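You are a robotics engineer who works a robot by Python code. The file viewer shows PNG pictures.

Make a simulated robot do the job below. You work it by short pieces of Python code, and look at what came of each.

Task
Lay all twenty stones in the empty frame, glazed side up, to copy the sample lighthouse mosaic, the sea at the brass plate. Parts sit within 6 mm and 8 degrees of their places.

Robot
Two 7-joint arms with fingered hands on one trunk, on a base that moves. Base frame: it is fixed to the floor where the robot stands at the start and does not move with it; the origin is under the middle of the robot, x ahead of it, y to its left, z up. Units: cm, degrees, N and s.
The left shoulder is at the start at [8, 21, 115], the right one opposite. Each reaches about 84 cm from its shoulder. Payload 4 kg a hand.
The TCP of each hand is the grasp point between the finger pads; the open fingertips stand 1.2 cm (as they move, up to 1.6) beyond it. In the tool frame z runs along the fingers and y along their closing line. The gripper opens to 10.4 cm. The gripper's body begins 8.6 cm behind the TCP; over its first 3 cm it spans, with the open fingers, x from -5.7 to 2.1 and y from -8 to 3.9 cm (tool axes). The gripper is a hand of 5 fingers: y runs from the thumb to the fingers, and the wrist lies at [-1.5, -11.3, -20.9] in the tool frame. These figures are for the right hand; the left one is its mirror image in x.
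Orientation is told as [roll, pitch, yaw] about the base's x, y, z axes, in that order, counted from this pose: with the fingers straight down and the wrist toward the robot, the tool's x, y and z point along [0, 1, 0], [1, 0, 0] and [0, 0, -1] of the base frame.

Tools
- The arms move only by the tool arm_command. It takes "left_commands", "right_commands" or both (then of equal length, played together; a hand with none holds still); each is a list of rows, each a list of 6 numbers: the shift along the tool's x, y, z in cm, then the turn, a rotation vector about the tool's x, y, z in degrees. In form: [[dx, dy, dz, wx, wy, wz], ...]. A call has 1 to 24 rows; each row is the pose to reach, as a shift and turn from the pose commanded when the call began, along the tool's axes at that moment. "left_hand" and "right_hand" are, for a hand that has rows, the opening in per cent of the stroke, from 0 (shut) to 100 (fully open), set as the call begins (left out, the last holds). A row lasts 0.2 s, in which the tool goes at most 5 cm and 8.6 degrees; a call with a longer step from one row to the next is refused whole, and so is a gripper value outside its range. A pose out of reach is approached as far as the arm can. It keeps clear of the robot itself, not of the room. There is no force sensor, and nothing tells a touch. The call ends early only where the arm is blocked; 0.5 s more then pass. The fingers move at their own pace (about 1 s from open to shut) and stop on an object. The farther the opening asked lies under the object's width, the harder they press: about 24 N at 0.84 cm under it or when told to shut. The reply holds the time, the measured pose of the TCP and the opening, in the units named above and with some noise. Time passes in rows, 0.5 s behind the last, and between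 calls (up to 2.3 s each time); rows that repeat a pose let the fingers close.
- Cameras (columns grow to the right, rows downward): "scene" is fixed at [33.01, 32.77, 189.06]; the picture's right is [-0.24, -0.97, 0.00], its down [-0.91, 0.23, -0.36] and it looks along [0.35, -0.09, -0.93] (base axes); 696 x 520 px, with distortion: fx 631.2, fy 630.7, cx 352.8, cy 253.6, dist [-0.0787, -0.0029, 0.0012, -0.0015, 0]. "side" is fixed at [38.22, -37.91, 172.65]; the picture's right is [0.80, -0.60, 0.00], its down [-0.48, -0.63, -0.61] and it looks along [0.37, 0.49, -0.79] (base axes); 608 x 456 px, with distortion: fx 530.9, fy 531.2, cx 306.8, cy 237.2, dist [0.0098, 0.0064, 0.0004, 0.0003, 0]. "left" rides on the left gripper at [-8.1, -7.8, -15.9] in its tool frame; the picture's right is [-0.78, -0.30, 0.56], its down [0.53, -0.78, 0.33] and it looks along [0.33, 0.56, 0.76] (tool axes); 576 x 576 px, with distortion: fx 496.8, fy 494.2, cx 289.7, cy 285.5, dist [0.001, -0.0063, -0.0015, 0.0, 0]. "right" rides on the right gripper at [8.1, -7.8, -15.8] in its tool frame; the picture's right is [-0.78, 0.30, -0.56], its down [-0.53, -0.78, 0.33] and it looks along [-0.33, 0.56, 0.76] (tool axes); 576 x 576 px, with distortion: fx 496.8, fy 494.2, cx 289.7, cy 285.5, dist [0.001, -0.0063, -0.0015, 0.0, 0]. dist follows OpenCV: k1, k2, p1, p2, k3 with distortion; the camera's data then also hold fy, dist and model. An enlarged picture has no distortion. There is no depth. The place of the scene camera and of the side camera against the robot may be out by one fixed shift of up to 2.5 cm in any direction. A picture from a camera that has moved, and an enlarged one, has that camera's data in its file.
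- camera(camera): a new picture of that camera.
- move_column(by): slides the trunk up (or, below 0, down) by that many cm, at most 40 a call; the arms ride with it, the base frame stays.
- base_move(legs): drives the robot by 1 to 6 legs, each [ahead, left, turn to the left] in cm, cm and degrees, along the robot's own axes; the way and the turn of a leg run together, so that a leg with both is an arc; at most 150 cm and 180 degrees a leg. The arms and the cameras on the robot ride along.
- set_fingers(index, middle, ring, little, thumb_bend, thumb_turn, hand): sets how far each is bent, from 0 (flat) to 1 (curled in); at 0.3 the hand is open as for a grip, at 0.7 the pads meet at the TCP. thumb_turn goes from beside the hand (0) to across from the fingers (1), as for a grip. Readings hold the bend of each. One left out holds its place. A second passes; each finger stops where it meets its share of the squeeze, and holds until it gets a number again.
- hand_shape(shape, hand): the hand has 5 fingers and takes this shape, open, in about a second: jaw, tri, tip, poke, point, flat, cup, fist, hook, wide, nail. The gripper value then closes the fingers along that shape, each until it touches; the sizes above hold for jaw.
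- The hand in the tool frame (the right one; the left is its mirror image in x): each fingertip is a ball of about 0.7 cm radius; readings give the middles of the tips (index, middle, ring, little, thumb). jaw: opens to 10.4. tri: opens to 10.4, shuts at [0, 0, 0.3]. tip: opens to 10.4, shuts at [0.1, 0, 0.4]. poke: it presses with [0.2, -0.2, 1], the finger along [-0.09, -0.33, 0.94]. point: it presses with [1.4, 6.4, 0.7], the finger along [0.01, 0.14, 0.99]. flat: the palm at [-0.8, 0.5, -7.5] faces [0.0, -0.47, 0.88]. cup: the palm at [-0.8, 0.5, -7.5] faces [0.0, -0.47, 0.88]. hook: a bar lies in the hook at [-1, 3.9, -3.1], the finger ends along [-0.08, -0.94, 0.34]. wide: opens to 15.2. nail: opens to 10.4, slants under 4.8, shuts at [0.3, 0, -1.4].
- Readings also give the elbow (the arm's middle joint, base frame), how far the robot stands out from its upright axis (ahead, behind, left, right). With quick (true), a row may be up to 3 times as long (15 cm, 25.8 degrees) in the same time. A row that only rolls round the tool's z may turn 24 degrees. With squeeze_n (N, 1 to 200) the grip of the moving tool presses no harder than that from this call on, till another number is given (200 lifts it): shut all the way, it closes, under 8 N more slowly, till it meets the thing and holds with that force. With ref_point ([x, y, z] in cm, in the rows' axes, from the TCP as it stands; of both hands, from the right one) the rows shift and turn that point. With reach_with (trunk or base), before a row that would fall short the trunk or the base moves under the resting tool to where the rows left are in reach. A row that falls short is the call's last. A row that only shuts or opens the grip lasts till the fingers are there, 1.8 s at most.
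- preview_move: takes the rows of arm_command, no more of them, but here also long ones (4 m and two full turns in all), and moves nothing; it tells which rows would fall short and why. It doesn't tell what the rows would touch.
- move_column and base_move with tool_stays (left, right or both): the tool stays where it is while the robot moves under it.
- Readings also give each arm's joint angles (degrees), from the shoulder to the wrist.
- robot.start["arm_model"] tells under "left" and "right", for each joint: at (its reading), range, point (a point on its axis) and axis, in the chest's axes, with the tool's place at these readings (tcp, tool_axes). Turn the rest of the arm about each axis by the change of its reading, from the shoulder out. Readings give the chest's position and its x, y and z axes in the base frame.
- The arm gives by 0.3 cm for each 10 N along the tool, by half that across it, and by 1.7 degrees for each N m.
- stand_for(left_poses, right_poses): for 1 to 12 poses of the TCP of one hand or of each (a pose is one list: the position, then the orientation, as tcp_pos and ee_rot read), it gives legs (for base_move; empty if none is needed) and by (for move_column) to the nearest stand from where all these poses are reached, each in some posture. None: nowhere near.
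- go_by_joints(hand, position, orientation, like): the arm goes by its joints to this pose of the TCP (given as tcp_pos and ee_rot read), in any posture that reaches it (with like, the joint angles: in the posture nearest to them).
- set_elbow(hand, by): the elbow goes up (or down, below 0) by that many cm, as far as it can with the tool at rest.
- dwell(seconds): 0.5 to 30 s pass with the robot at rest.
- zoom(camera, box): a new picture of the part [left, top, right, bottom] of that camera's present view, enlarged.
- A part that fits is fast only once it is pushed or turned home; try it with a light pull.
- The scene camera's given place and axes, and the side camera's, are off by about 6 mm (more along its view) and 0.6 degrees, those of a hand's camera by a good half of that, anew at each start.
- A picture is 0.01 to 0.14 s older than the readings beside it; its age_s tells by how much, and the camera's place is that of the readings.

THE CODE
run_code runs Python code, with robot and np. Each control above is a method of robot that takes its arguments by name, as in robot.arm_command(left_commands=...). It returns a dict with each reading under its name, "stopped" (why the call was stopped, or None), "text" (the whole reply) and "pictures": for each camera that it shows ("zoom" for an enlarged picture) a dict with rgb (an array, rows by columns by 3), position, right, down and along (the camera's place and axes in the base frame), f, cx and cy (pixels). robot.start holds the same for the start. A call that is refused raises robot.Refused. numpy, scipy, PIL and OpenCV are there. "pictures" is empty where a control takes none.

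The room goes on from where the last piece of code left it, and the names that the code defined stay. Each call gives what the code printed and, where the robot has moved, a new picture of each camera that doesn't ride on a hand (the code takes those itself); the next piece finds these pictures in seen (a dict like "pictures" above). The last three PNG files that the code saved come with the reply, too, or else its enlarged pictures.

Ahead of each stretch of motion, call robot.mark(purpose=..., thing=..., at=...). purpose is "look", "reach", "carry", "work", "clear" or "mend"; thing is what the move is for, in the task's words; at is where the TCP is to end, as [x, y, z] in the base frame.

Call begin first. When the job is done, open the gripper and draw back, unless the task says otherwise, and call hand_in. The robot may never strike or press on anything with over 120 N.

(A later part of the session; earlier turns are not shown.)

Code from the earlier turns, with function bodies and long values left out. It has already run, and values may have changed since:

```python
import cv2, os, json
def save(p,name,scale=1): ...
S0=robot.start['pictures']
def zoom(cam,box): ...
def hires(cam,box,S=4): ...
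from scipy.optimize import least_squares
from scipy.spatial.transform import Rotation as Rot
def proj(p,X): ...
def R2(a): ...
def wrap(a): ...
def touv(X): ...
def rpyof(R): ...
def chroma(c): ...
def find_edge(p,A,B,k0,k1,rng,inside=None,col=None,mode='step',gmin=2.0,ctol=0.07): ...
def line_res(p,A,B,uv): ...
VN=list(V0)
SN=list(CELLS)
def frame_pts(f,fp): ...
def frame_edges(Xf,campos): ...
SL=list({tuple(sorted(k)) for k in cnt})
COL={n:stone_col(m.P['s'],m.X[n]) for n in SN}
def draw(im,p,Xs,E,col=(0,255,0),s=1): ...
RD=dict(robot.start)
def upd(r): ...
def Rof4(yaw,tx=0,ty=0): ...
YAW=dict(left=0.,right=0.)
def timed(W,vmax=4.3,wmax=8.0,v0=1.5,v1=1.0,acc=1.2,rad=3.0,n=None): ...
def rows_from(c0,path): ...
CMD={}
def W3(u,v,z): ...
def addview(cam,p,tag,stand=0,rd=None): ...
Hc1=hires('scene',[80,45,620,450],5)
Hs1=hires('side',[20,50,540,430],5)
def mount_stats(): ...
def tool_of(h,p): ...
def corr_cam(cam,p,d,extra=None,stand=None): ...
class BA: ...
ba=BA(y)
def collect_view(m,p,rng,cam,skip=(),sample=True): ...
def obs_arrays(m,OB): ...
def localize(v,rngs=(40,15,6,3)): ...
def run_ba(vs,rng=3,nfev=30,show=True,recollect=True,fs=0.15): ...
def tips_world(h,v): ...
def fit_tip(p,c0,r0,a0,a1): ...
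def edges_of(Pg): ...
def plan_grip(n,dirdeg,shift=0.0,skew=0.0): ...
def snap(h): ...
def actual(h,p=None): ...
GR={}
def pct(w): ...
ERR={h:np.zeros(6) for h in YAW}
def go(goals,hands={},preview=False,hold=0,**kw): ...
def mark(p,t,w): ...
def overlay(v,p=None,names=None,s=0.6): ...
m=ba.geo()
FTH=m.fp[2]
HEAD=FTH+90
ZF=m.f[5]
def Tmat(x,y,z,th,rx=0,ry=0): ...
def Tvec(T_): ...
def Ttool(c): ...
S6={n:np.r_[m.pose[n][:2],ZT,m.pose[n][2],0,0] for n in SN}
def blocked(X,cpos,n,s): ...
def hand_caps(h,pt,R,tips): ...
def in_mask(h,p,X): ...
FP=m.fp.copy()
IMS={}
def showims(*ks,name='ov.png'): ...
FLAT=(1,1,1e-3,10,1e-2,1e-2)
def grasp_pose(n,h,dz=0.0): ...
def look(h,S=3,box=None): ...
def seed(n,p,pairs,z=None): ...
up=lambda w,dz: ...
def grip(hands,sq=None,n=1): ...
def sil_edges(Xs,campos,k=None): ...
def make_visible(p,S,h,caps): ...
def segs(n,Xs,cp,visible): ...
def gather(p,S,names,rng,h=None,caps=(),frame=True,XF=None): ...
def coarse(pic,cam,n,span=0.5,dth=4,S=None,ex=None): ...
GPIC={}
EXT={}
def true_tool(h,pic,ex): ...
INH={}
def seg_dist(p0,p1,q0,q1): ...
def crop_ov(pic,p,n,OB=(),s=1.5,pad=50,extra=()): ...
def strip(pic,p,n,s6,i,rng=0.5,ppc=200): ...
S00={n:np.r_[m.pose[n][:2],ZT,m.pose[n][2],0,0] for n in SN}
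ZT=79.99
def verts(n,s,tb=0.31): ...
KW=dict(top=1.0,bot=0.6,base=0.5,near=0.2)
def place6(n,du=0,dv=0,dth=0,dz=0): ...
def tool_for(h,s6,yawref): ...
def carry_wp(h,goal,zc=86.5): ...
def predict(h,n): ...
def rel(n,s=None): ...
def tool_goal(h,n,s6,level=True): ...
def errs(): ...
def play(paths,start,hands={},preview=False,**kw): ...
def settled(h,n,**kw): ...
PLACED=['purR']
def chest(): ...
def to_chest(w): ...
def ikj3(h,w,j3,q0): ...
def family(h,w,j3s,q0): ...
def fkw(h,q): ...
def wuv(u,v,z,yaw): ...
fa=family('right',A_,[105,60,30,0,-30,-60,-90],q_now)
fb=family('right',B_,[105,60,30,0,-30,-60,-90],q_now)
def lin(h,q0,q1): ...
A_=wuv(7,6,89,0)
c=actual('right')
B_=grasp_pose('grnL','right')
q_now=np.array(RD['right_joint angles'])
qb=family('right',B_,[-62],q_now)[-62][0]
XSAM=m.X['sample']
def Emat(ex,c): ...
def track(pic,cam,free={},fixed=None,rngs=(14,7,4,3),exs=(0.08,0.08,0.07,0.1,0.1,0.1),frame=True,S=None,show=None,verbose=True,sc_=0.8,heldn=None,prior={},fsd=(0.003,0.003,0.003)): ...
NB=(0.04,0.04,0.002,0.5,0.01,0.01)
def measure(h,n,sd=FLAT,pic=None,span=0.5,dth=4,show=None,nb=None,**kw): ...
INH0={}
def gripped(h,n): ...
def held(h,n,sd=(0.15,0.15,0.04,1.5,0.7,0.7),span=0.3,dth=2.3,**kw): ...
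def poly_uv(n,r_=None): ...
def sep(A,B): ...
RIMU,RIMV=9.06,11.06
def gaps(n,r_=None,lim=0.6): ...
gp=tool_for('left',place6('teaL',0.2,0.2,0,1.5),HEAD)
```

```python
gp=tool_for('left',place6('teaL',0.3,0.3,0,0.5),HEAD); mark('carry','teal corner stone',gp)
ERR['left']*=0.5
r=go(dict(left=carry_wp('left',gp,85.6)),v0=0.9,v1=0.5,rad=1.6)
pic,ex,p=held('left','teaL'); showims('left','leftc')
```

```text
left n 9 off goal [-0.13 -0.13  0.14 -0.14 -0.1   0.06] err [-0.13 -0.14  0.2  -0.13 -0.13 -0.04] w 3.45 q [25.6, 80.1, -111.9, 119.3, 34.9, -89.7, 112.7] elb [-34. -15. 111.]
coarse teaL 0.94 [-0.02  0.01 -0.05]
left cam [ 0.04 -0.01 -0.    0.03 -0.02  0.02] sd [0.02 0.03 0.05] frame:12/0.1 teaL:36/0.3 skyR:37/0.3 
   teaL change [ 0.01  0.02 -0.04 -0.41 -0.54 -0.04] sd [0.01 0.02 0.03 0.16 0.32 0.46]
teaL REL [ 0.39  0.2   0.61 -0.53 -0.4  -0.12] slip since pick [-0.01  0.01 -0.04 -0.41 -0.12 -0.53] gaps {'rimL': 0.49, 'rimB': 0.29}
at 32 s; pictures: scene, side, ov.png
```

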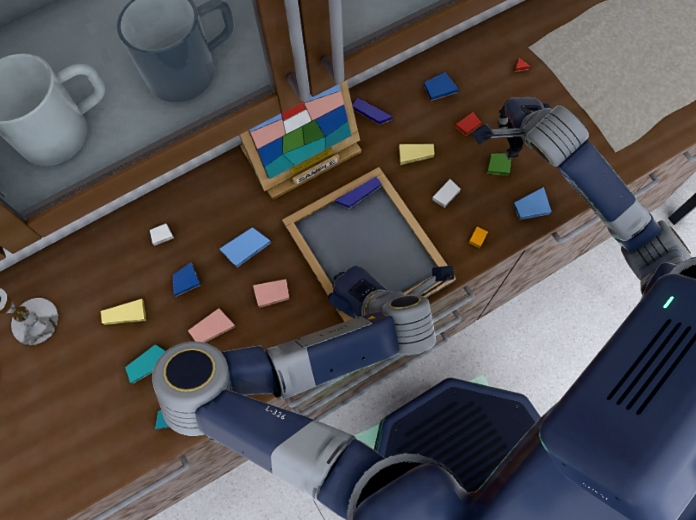

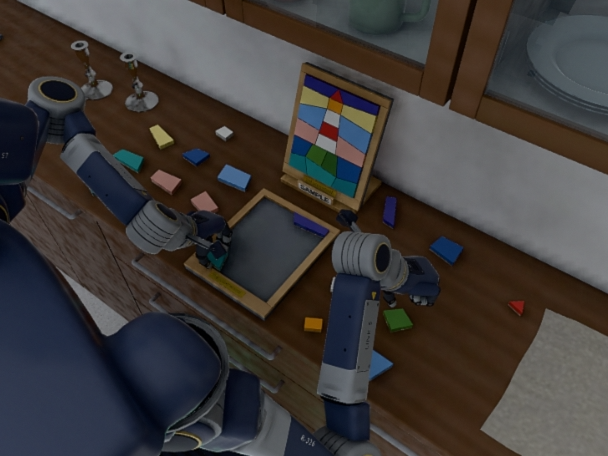

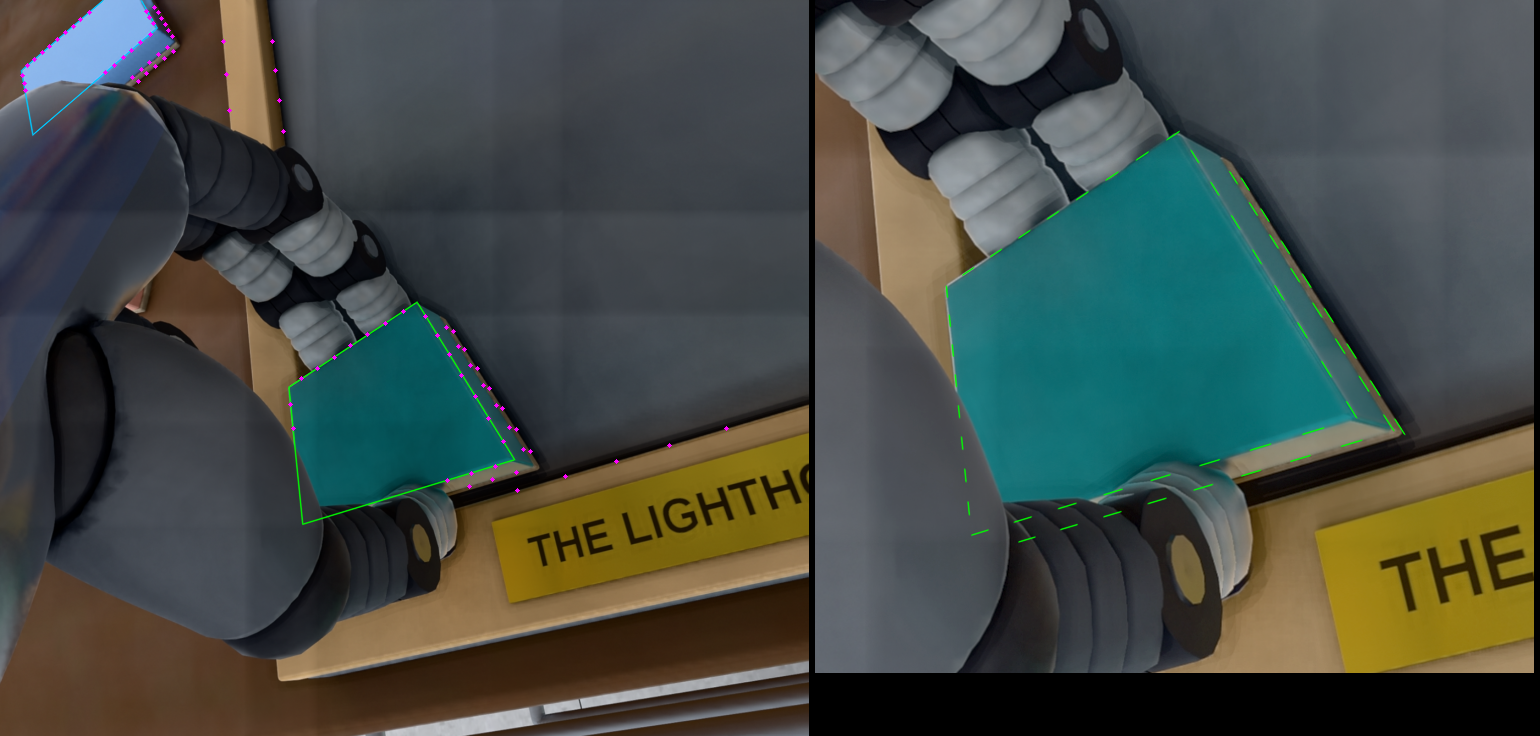

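```python
def nudge(h,n,du,dv,dz,dth=0,first_down=True,level=False,**kw):
    ERR[h]=actual(h)-CMD[h]; r0=rel(n); g=tool_goal(h,n,place6(n,du,dv,dth,dz),level=level); wp=[g]
    if first_down and r0[2]-dz>0.08:
        a=actual(h); mid=a+(g-a)*0.25; mid[2]=g[2]; wp=[mid,g]
    return go({h:wp},vmax=0.35,v0=0.35,v1=0.2,rad=0.1,**kw)
r=nudge('left','teaL',-0.08,-0.08,0.42)
pic,ex,p=held('left','teaL'); showims('left','leftc')
```

```text
left n 2 off goal [ 0.06 -0.11  0.09 -0.07  0.15 -0.3 ] err [-0.07 -0.25  0.29 -0.2   0.02 -0.34] w 3.49 q [26.6, 79.9, -112.2, 119.9, 34.5, -89.6, 113.1] elb [-35. -15. 111.]
coarse teaL 0.9 [ 0.08 -0.09  2.2 ]
left cam [-0.08 -0.07  0.1   0.04 -0.07 -0.14] sd [0.02 0.03 0.05] frame:11/0.4 teaL:29/0.5 skyR:34/1.0 
   teaL change [ 0.08 -0.08 -0.02  3.13 -0.2   0.37] sd [0.01 0.02 0.03 0.17 0.35 0.46]
teaL REL [ 0.18 -0.09  0.63  2.9  -0.4   0.24] slip since pick [ 0.08  0.07 -0.02  2.72 -0.42 -0.08] gaps {'rimL': 0.23, 'rimB': -0.1}
at 33 s; pictures: scene, side, ov.png
```

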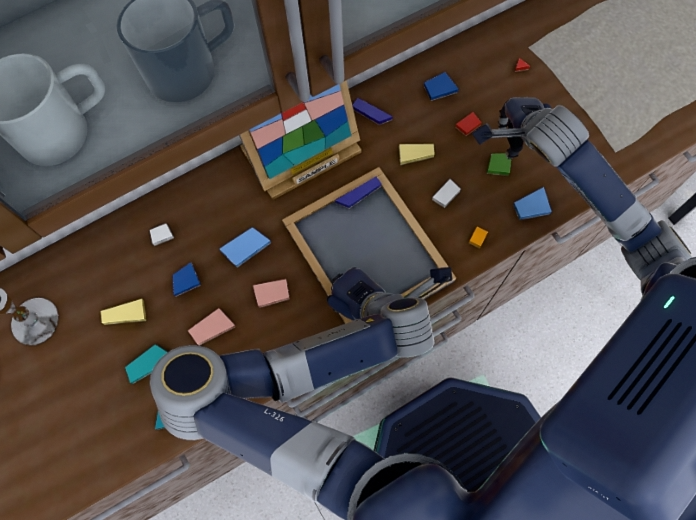

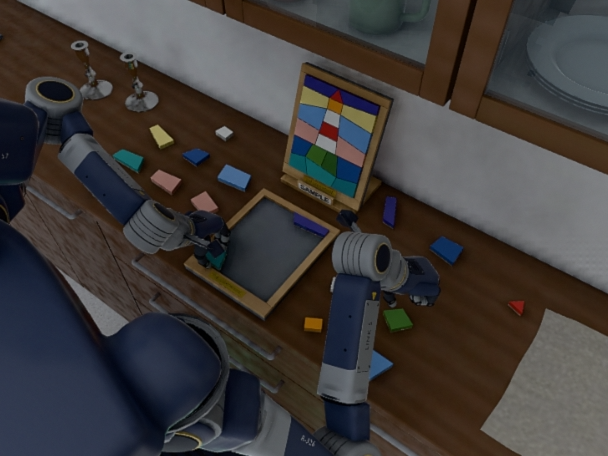

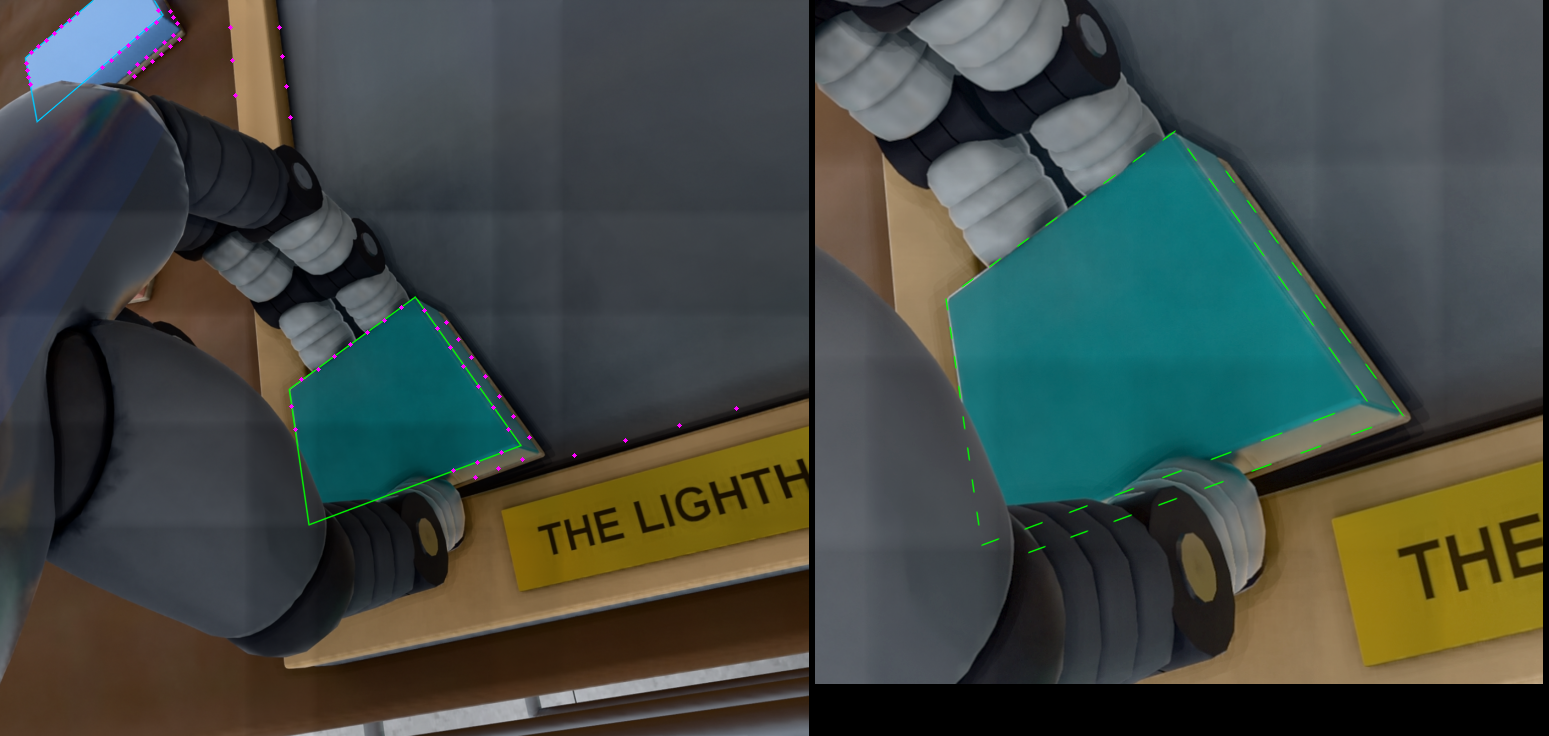

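```python
print(RD['left_fingertips'],actual('left').round(2))
def fixedcam(cam,X,w):
    base=S0[cam]; q=ba.cam(dict(cam=cam,p=base,tag='_',stand=0),ba.d,ba.sh,ba.st,{}); uv=proj(q,X)[0]; Hh,Ww=base['rgb'].shape[:2]; hh=w*Hh/Ww
    pic=zoom(cam,[uv[0]-w/2,uv[1]-hh/2,uv[0]+w/2,uv[1]+hh/2]); return pic,ba.cam(dict(cam=cam,p=pic,tag='_',stand=0),ba.d,ba.sh,ba.st,{})
pic,q=fixedcam('side',actual('left')[:3],80)
Tt=true_tool('left',GPIC['left'],EXT['left']); X=np.array(RD['left_fingertips'])@Tt[:3,:3].T+Tt[:3,3]; print(touv(X[[0,1,4]]).round(2))
im=cv2.resize((255*(pic['rgb']/255.)**0.6).astype(np.uint8),None,fx=2,fy=2,interpolation=cv2.INTER_CUBIC); im0=im.copy()
for k in(0,1,4): cv2.circle(im,tuple((proj(q,X[k])[0]*2).astype(int).tolist()),int(2*0.72*q['f']/np.linalg.norm(X[k]-q['position'])),(0,255,0),1)
Xs=verts('teaL',S6['teaL']); draw(im,q,Xs,sil_edges(Xs,q['position']),(255,255,0),2)
save(np.hstack([im0[150:750,300:1000],im[150:750,300:1000]]),'b1.png',1.3)
a=zoom('left',[270,385,390,505]); save((255*(a['rgb']/255.)**0.6).astype(np.uint8),'b2.png',1.3)
```

```text
[[-0.87, 2.29, 0.42], [0.96, 2.27, 0.45], [2.47, -0.4, -6.53], [3.72, -0.62, -7.11], [-0.21, -2.56, 0.27]] [62.25 24.84 83.12 28.01 -0.14 -0.51]
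[[ -5.95  -6.78  82.82]
 [ -7.74  -7.15  82.78]
 [ -5.69 -11.67  82.95]]
at 33 s; pictures: b1.png, b2.png
```

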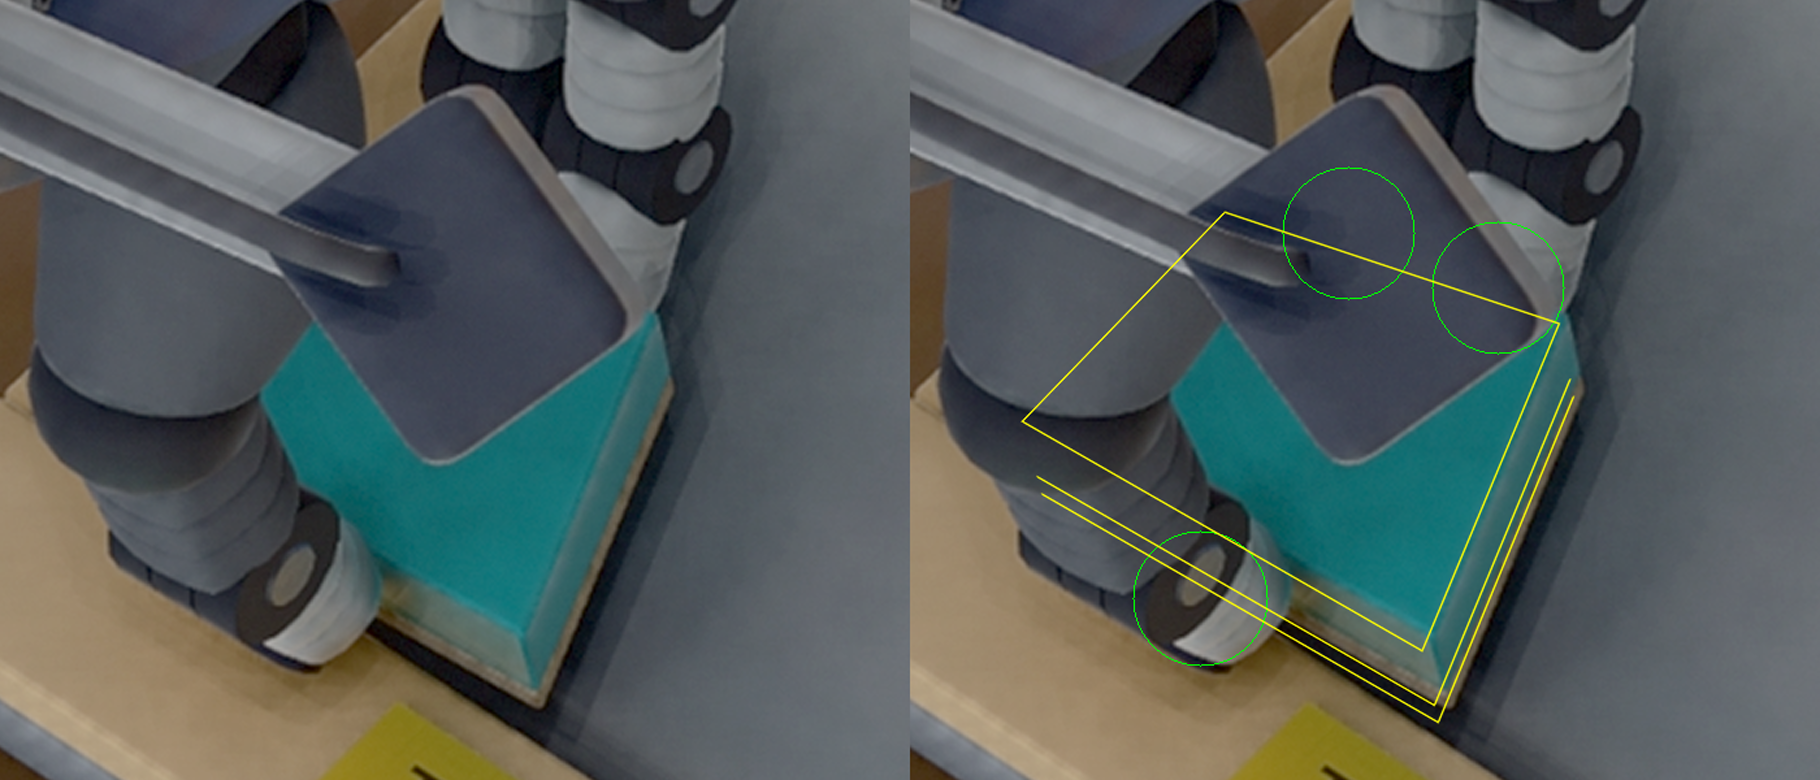

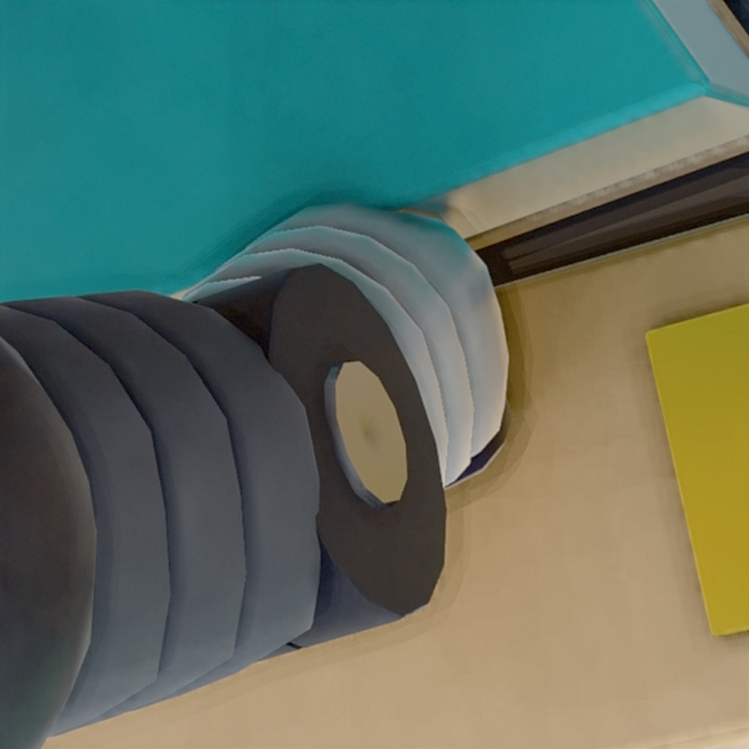

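```python
def fixed_pics():
    return dict(scene=hires('scene',[270,158,470,348],5),side=hires('side',[175,180,350,325],5))
def survey(pics=None,stones=True,sd=(0.15,0.15,0.002,2,0.01,0.01),upd_=True,cams_=('scene','side')):
    global FP
    pics=pics or fixed_pics(); dF=[];SS=[]
    for c in cams_:
        S,ex,p,OB=track(pics[c],c,{n:sd for n in PLACED} if stones else {},rngs=(10,5,3),exs=(1e-3,)*6,show=c,sc_=0.9,fsd=(0.3,0.3,1.0),verbose=False); dF.append(track.dF.copy()); SS.append(S)
        print(c,'frame shift',track.dF.round(3),'uv',(track.dF[:2]@R2(FTH)).round(2),'obs',sum(o[0]=='frame' for o in OB))
    return pics,dF,SS
pics,dF,SS=survey()
for S in SS: print(rel('purR',S['purR']).round(2))
showims('scene','side')
# the same measure on the first pictures, as a check of the method
for c,pp in(('scene',Hc1),('side',Hs1)):
    S,ex,p,OB=track(pp,c,{},rngs=(10,5,3),exs=(1e-3,)*6,S=S00|{n:np.r_[S00[n][:2],ZT,S00[n][3:]] for n in SN},fixed=[],fsd=(0.3,0.3,1.0),verbose=False); print('start',c,track.dF.round(3))
```

```text
scene frame shift [-0.    -0.002  0.011] uv [ 0. -0.] obs 81
side frame shift [ 0.     0.001 -0.008] uv [-0.  0.] obs 106
[ 0.06 -0.08 -0.01  1.73 -0.   -0.  ]
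[ 0.07 -0.1  -0.01  1.96 -0.   -0.  ]
start scene [ 0.001 -0.001 -0.001]
start side [ 0.     0.    -0.017]
at 33 s; pictures: ov.png
```

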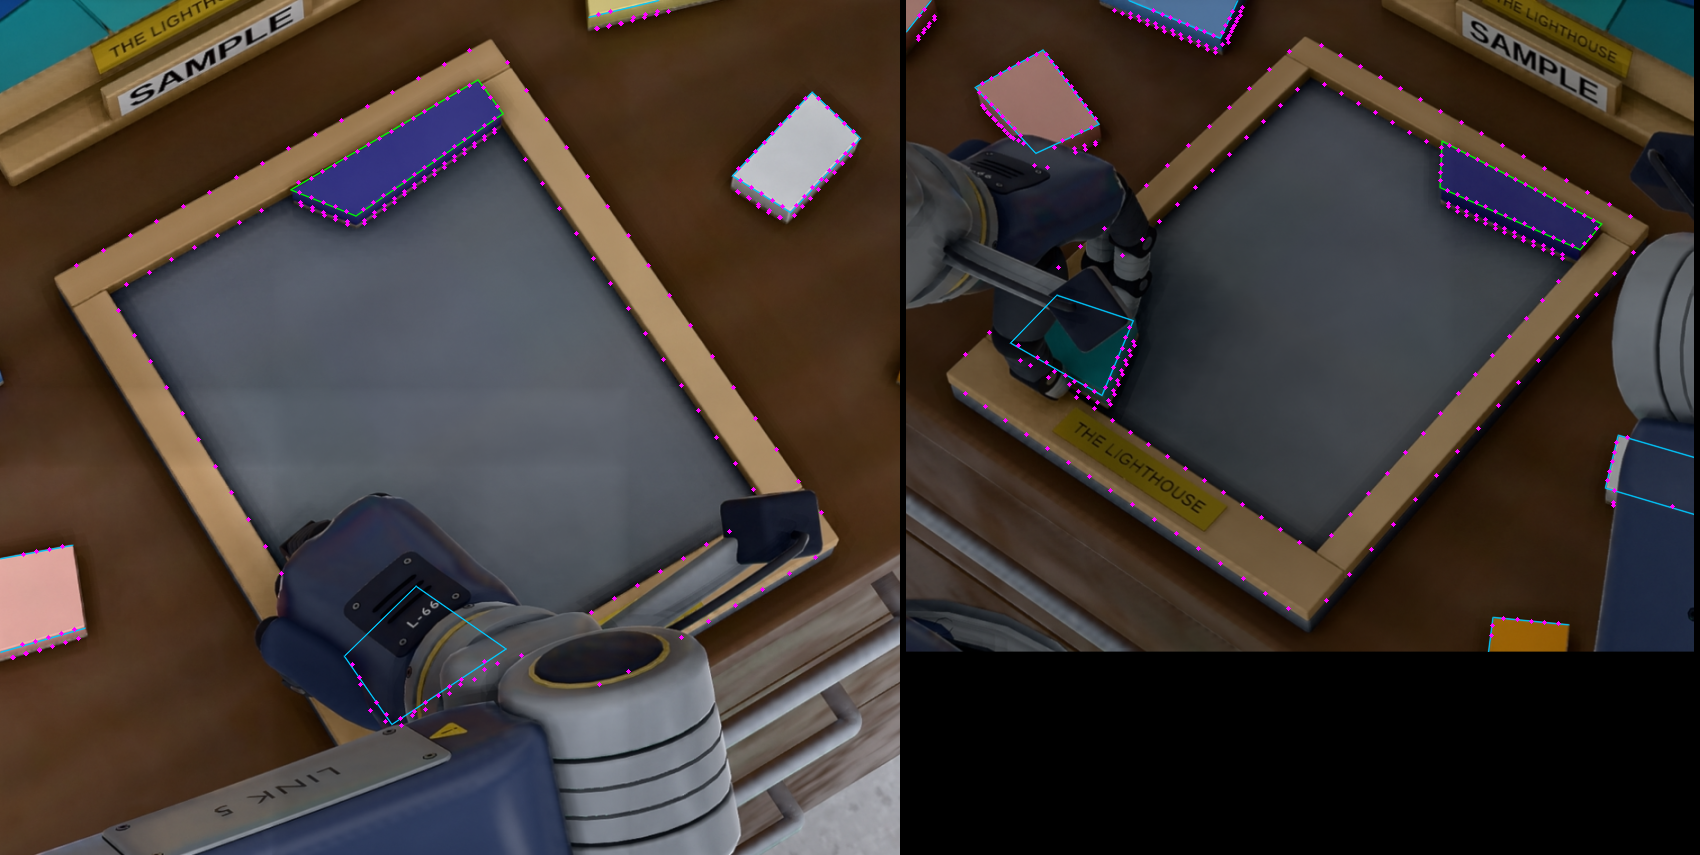

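```python
WOOD=np.array([165,135,92.])
def pcol(p,X):
    uv=proj(p,X)[0].round().astype(int); Hh,Ww=p['rgb'].shape[:2]
    if not(2<uv[0]<Ww-3 and 2<uv[1]<Hh-3): return None
    return p['rgb'][uv[1]-1:uv[1]+2,uv[0]-1:uv[0]+2].reshape(-1,3).mean(0)
def hue_ok(c,n):
    if c is None: return False
    a=chroma(c)-1/3; b=chroma(COL[n])-1/3
    if n[:3]=='whi': return np.linalg.norm(a)<0.04 and c.mean()>115
    return a@b/np.linalg.norm(a)/np.linalg.norm(b)>0.86 and np.linalg.norm(a)>0.45*np.linalg.norm(b) and c.sum()>0.55*COL[n].sum()
def gather(p,S,names,rng,h=None,caps=(),frame=True,XF=None):
    OB=[]; cp=p['position']; visible=make_visible(p,S,h,caps)
    for n in names:
        Xs=verts(n,S[n]); k=len(m.poly[n]); ct=Xs[:k].mean(0)
        for i,j,kind,a,b in segs(n,Xs,cp,visible):
            Xm=Xs[i%k]+(Xs[j%k]-Xs[i%k])*(a+b)/2; dd=ct-Xm
            if not hue_ok(pcol(p,Xm+dd/np.linalg.norm(dd)*0.35),n): continue
            if kind=='top': e=find_edge(p,Xs[i],Xs[j],a,b,rng,Xs.mean(0),COL[n],ctol=0.16,gmin=2.0)
            else: e=find_edge(p,Xs[i],Xs[j],a,b,min(rng,3.5),gmin=1.2)
            if e: OB.append((n,i,j,e[0],KW[kind]*min(1,e[1]/4)))
    if frame:
        for i,j in frame_edges(XF,cp):
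            ks=np.linspace(0.02,0.98,17); vis=[visible(XF[i]+(XF[j]-XF[i])*a,None) for a in ks]
            for a,b,va,vb in zip(ks,ks[1:],vis,vis[1:]):
                if not(va and vb): continue
                t=(a+b)/2; i0,j0=i%4,j%4; ins=0.5*(XF[i0]+(XF[j0]-XF[i0])*t+XF[8+i0]+(XF[8+j0]-XF[8+i0])*t)
                e=find_edge(p,XF[i],XF[j],a,b,max(rng,5),ins,WOOD,ctol=0.085,gmin=4)
                c=pcol(p,ins)
                if e and c is not None and np.linalg.norm(chroma(c)-chroma(WOOD))<0.16 and c.sum()>200: OB.append(('frame',i,j,e[0],0.7))
    return OB
def mtrack(pics,free,prior=None,heldn=None,hh=None,rngs=(9,5,3),verbose=True,show=True):
    """pics: cam -> picture; joint fit"""
    S=dict(S6); prior=prior or {}; cs=list(pics); hs=[c for c in cs if c in YAW]; fn=list(free); nh=6*len(hs)
    S0_={n:np.array(prior.get(n,S[n])) for n in fn}; z=np.r_[np.zeros(nh),np.concatenate([S[n]-S0_[n] for n in fn]) if fn else []]
    sd=np.r_[np.tile((0.09,0.09,0.08,0.1,0.1,0.1),len(hs)),np.concatenate([free[n] for n in fn]) if fn else []]
    camf=lambda c,z: ba.cam(dict(cam=c,p=pics[c],tag='_',stand=0),ba.d,ba.sh,ba.st,{'_':z[6*hs.index(c):6*hs.index(c)+6]} if c in hs else {})
    caps=[]
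    for h in YAW: caps+=hand_caps(h,*tool_of(h,pics[h] if h in pics else snap(h)),RD[h+'_fingertips'])
    c0=camf(hh,0*z)['position'] if hh else None; XF=frame_pts(m.f,FP)
    def pose(z,k,n):
        s=S0_[n]+z[nh+6*k:nh+6*k+6]
        if n==heldn: i=6*hs.index(hh); t=Tvec(Emat(z[i:i+6],c0)@Tmat(*s)); t[3]=s[3]+wrap(t[3]-s[3]); return t
        return s
    for rng in rngs:
        OBS={}
        for c in cs:
            p=camf(c,z); h=c if c in hs else None
            OB=gather(p,S,fn+[n for n in SN if n not in fn and h and n not in HELDNOW.values()],rng if h else min(rng,5),h,caps,bool(h),XF)
            if h:
                vis=make_visible(p,S,h,caps)
                for va,vb in SL:
                    i,j=VN.index(va),VN.index(vb)
                    for a,b in((0.15,0.5),(0.5,0.85)):
                        if vis(XSAM[i]+(XSAM[j]-XSAM[i])*a,None) and vis(XSAM[i]+(XSAM[j]-XSAM[i])*b,None):
                            e=find_edge(p,XSAM[i],XSAM[j],a,b,max(rng,4),mode='dark',gmin=0.5)
                            if e: OB.append(('sample',i,j,e[0],0.35))
            if OB: OBS[c]=(OB,np.array([o[3] for o in OB]),np.array([o[4]*(1 if o[0] in free or o[0]=='frame' else 0.5) for o in OB]))
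        used=set(o[0] for c in OBS for o in OBS[c][0]); XS={n:(XF if n=='frame' else XSAM if n=='sample' else verts(n,S[n])) for n in used|set(fn)}
        keys=list(XS); off=dict(zip(keys,np.cumsum([0]+[len(XS[k]) for k in keys]))); IJ={c:np.array([[off[o[0]]+o[1],off[o[0]]+o[2]] for o in OBS[c][0]]) for c in OBS}; cache={}
        def f(z,parts=False):
            for k,n in enumerate(fn):
                key=(n,z[nh+6*k:nh+6*k+6].tobytes(),z[:nh].tobytes() if n==heldn else 0)
                if key not in cache: cache[key]=verts(n,pose(z,k,n))
                XS[n]=cache[key]
            XX=np.vstack([XS[k] for k in keys]); out={}
            for c,(OB,UV,Wt) in OBS.items():
                e=line_res(camf(c,z),XX[IJ[c][:,0]],XX[IJ[c][:,1]],UV)
                if parts: out[c]=e; continue
                e=e*Wt/max(0.8 if c in hs else 0.6,rng/6); out[c]=np.sign(e)*np.sqrt(2.25*np.log1p(e*e/2.25))
            return out if parts else np.concatenate(list(out.values())+[z/sd])
        sol=least_squares(f,z,x_scale=sd,max_nfev=15); z=sol.x
        for k,n in enumerate(fn): S[n]=pose(z,k,n)
    post=np.sqrt(np.diag(np.linalg.inv(sol.jac.T@sol.jac))); E=f(z,True); PC={c:camf(c,z) for c in cs}
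    for i,h in enumerate(hs): EXT[h]=z[6*i:6*i+6].copy(); GPIC[h]=pics[h]
    if verbose:
        for c in OBS:
            OB=OBS[c][0]; nm=[n for n in keys if any(o[0]==n for o in OB) and (c in hs or n==fn[0])]
            print(' ',c,EXT[c].round(2) if c in hs else '',' '.join('%s:%d/%.1f'%(n,sum(o[0]==n for o in OB),np.median([abs(r) for o,r in zip(OB,E[c]) if o[0]==n])) for n in nm))
        for k,n in enumerate(fn):
            dz=z[nh+6*k:nh+6*k+6]
            if k==0 or np.abs(dz[:2]).max()>0.04 or abs(dz[3])>0.5: print('  ',n,'change',dz.round(2),'sd',post[nh+6*k:nh+6*k+6].round(2))
    if show:
        for c in cs:
            s_=0.55 if c in hs else 0.8; im=cv2.resize(pics[c]['rgb'],None,fx=s_,fy=s_,interpolation=cv2.INTER_AREA); im=(255*(im/255.)**0.8).astype(np.uint8)
            for n in fn[:1]:
                Xs=verts(n,S[n]); draw(im,PC[c],Xs,[e for e in sil_edges(Xs,PC[c]['position']) if e[2] in('top','near')],(0,255,0),s_)
            for o in (OBS[c][0] if c in OBS else []): cv2.circle(im,tuple(((o[3]+0.5)*s_).astype(int).tolist()),1,(255,0,255),-1)
            IMS[c]=im
    S6.update(S); return PC
HELDNOW={}
def fixed_near(X,w=101):
    return {c:fixedcam(c,X,w*(1.15 if c=='scene' else 1))[0] for c in('scene','side')}
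def nbs(n,sd=NB): return {k:sd for k in PLACED if k!=n and np.linalg.norm(S6[k][:2]-S6[n][:2])<8.5}
def held(h,n,sd=(0.15,0.15,0.06,1.5,0.8,0.8),span=0.3,dth=3,nb=NB):
    Tt=Ttool(actual(h)); a=Tvec(Tt@INH[h]); a0=Tvec(Tt@INH0[h]); a[[2,4,5]]=a0[[2,4,5]]; S6[n]=a.copy()
    pics={h:look(h)}; pics.update(fixed_near(a[:3])); S6[n]=coarse(pics[h],h,n,span,dth)
    PC=mtrack(pics,{n:sd,**nbs(n,nb)},prior={n:a},heldn=n,hh=h); INH[h]=np.linalg.inv(true_tool(h,pics[h],EXT[h]))@Tmat(*S6[n])
    print(n,'REL',rel(n).round(2),'slip',Tvec(np.linalg.inv(INH0[h])@INH[h]).round(2),'gaps',gaps(n),'tcp z over floor %.2f'%(true_tool(h,pics[h],EXT[h])[2,3]-ZF))
    IMS[h+'c']=crop_ov(pics[h],PC[h],n,s=0.9,pad=130,extra=list(nbs(n))); IMS['fx']=np.vstack([cv2.resize(IMS[c],(486,364)) for c in('scene','side')]); showims(h,h+'c','fx')
S6['purR']=(SS[0]['purR']+SS[1]['purR'])/2; S6['purR'][2]=ZF
held('left','teaL')
```

```text
coarse teaL 0.91 [-0.02 -0.02  0.  ]
  left [ 0.12 -0.01  0.02  0.03 -0.08  0.05] frame:7/3.9 teaL:27/0.4 skyR:34/0.3
  side  teaL:27/0.6
   teaL change [ 0.01  0.   -0.02  0.03 -0.15  0.1 ] sd [0.01 0.03 0.04 0.17 0.38 0.5 ]
teaL REL [ 0.16  0.09  0.55  3.12 -0.35 -0.04] slip [ 0.08  0.08 -0.02  2.76 -0.14 -0.11] gaps {'rimL': 0.2, 'rimB': 0.08} tcp z over floor 1.98
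at 33 s; pictures: ov.png
```

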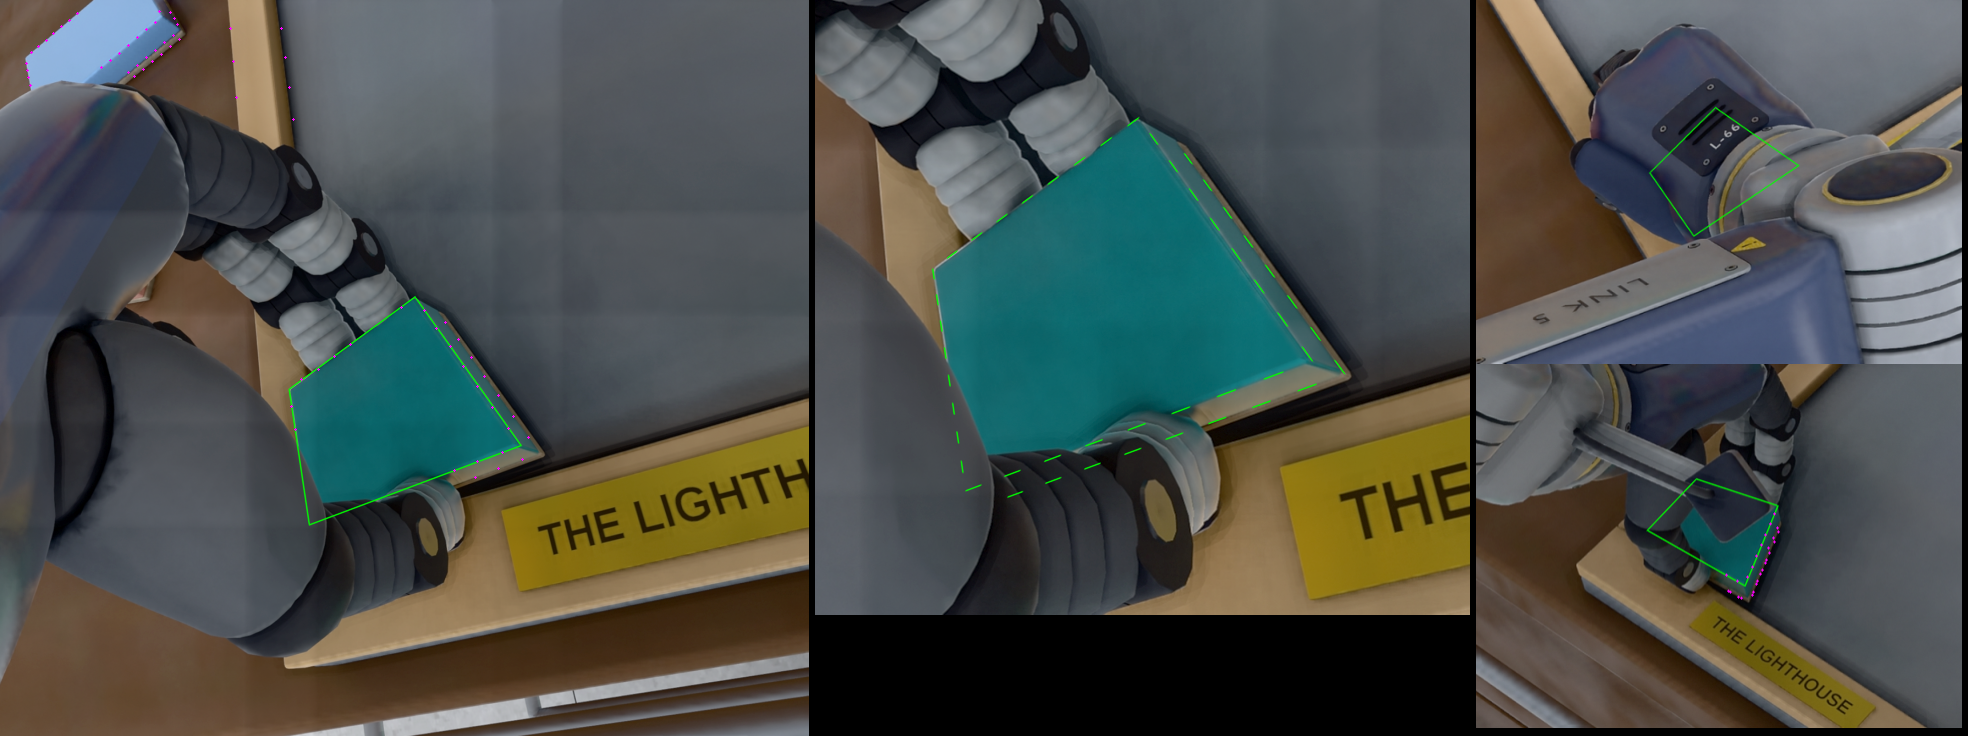

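```python
pic=GPIC['left']; p=ba.cam(dict(cam='left',p=pic,tag='_',stand=0),ba.d,ba.sh,ba.st,{'_':EXT['left']}); XF=frame_pts(m.f,FP)
def frame_crop(pic,p,box,s=2.5):
    im=cv2.resize(pic['rgb'][box[1]:box[3],box[0]:box[2]],None,fx=s,fy=s,interpolation=cv2.INTER_CUBIC); im=(255*(im/255.)**0.7).astype(np.uint8); q=dict(p); q['cx']=p['cx']-box[0]; q['cy']=p['cy']-box[1]
    for b,col in((0,(0,255,0)),(4,(0,0,255)),(8,(0,255,0)),(12,(255,0,0))):
        for i in range(4):
            A=XF[b+i];B=XF[b+(i+1)%4]
            for t in np.arange(0,1,0.03):
                Q=np.array([A+(B-A)*t,A+(B-A)*(t+0.01)])
                if ((Q-q['position'])@q['along']).min()>3: draw(im,q,Q,[(0,1)],col,s)
    return im
save(np.hstack([frame_crop(pic,p,(380,0,640,300)),frame_crop(pic,p,(950,700,1350,1000))]),'b1.png')
print(frame_edges(XF,p['position']),touv(p['position']))
print([pcol(p,W3(u,v,81.86)) for u,v in((-9.8,-3),(-9.8,0),(0,-11.3),(0,-12.3),(-5,-12.3))],chroma(WOOD))
```

```text
[(8, 9), (1, 2), (13, 14), (2, 3), (14, 15), (3, 0), (15, 12)] [[  2.51559138 -14.95426945  98.32488658]]
[array([54.88888889, 61.33333333, 65.22222222]), array([25.77777778, 27.55555556, 32.77777778]), array([127.44444444, 101.66666667,  67.33333333]), array([22.33333333, 13.66666667,  1.55555556]), array([118.44444444,  91.11111111,  56.11111111])] [0.41831683 0.34405941 0.23762376]
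at 33 s; pictures: b1.png
```

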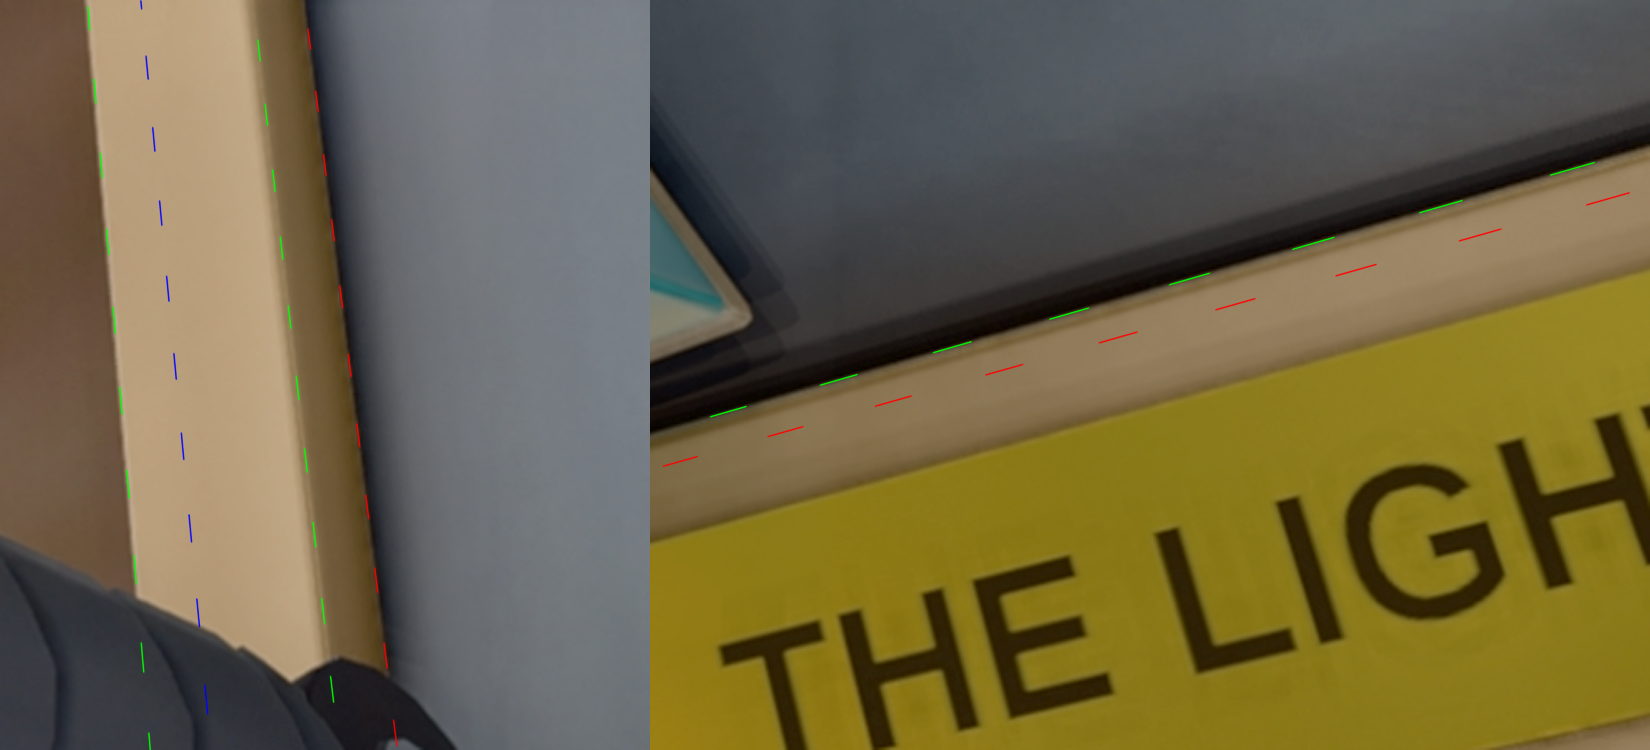

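```python
def gather(p,S,names,rng,h=None,caps=(),frame=True,XF=None):
    OB=[]; cp=p['position']; visible=make_visible(p,S,h,caps)
    for n in names:
        Xs=verts(n,S[n]); k=len(m.poly[n]); ct=Xs[:k].mean(0)
        for i,j,kind,a,b in segs(n,Xs,cp,visible):
            Xm=Xs[i%k]+(Xs[j%k]-Xs[i%k])*(a+b)/2; dd=ct-Xm
            if not hue_ok(pcol(p,Xm+dd/np.linalg.norm(dd)*0.35),n): continue
            if kind=='top': e=find_edge(p,Xs[i],Xs[j],a,b,rng,Xs.mean(0),COL[n],ctol=0.16,gmin=2.0)
            else: e=find_edge(p,Xs[i],Xs[j],a,b,min(rng,3.5),gmin=1.2)
            if e: OB.append((n,i,j,e[0],KW[kind]*min(1,e[1]/4)))
    if frame:
        for i,j in frame_edges(XF,cp):
            ks=np.linspace(0.02,0.98,21); vis=[visible(XF[i]+(XF[j]-XF[i])*a,None) for a in ks]
            for a,b,va,vb in zip(ks,ks[1:],vis,vis[1:]):
                if not(va and vb): continue
                t=(a+b)/2; i0,j0=i%4,j%4; o_=XF[i0]+(XF[j0]-XF[i0])*t; i_=XF[8+i0]+(XF[8+j0]-XF[8+i0])*t
                ins=(i_*0.85+o_*0.15) if i>=8 else (o_*0.85+i_*0.15); c=pcol(p,ins); top=(i//4)%2==0
                if c is None or np.linalg.norm(chroma(c)-chroma(WOOD))>0.08 or c.sum()<190: continue
                e=find_edge(p,XF[i],XF[j],a,b,max(rng,4)*1.5,(o_+i_)/2,WOOD,ctol=0.085,gmin=5) if top else find_edge(p,XF[i],XF[j],a,b,3,gmin=4)
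                if e: OB.append(('frame',i,j,e[0],0.8 if top else 0.3))
    return OB
def shift(h,du=0,dv=0,dz=0,dth=0,**kw):
    g=CMD[h]+ERR[h]+np.r_[R2(FTH)@[du,dv],dz,dth,0,0]
    return go({h:[g]},vmax=0.35,v0=0.3,v1=0.2,**kw)
shift('left',0,-0.08,0.3)
held('left','teaL')
```

```text
left n 1 off goal [-0.07  0.32 -0.25 -0.02  0.12  0.14] err [-0.14  0.08  0.04 -0.22  0.14 -0.21] w 3.42 q [26.7, 80.0, -112.2, 120.3, 34.6, -89.9, 113.1] elb [-35. -15. 111.]
coarse teaL 0.91 [-0.09  0.01 -3.  ]
  left [ 0.08 -0.14  0.01  0.08 -0.09  0.08] frame:15/0.2 teaL:35/0.3 skyR:35/0.3
  side  teaL:25/0.1
   teaL change [-0.1  -0.02  0.07 -3.01  0.19 -0.99] sd [0.01 0.02 0.03 0.16 0.35 0.54]
teaL REL [-0.08 -0.14  0.69  0.12  0.11 -0.98] slip [ 0.07 -0.02  0.07 -0.26  1.   -0.11] gaps {'rimL': 0.04, 'rimB': -0.03} tcp z over floor 2.02
at 33 s; pictures: scene, side, ov.png
```

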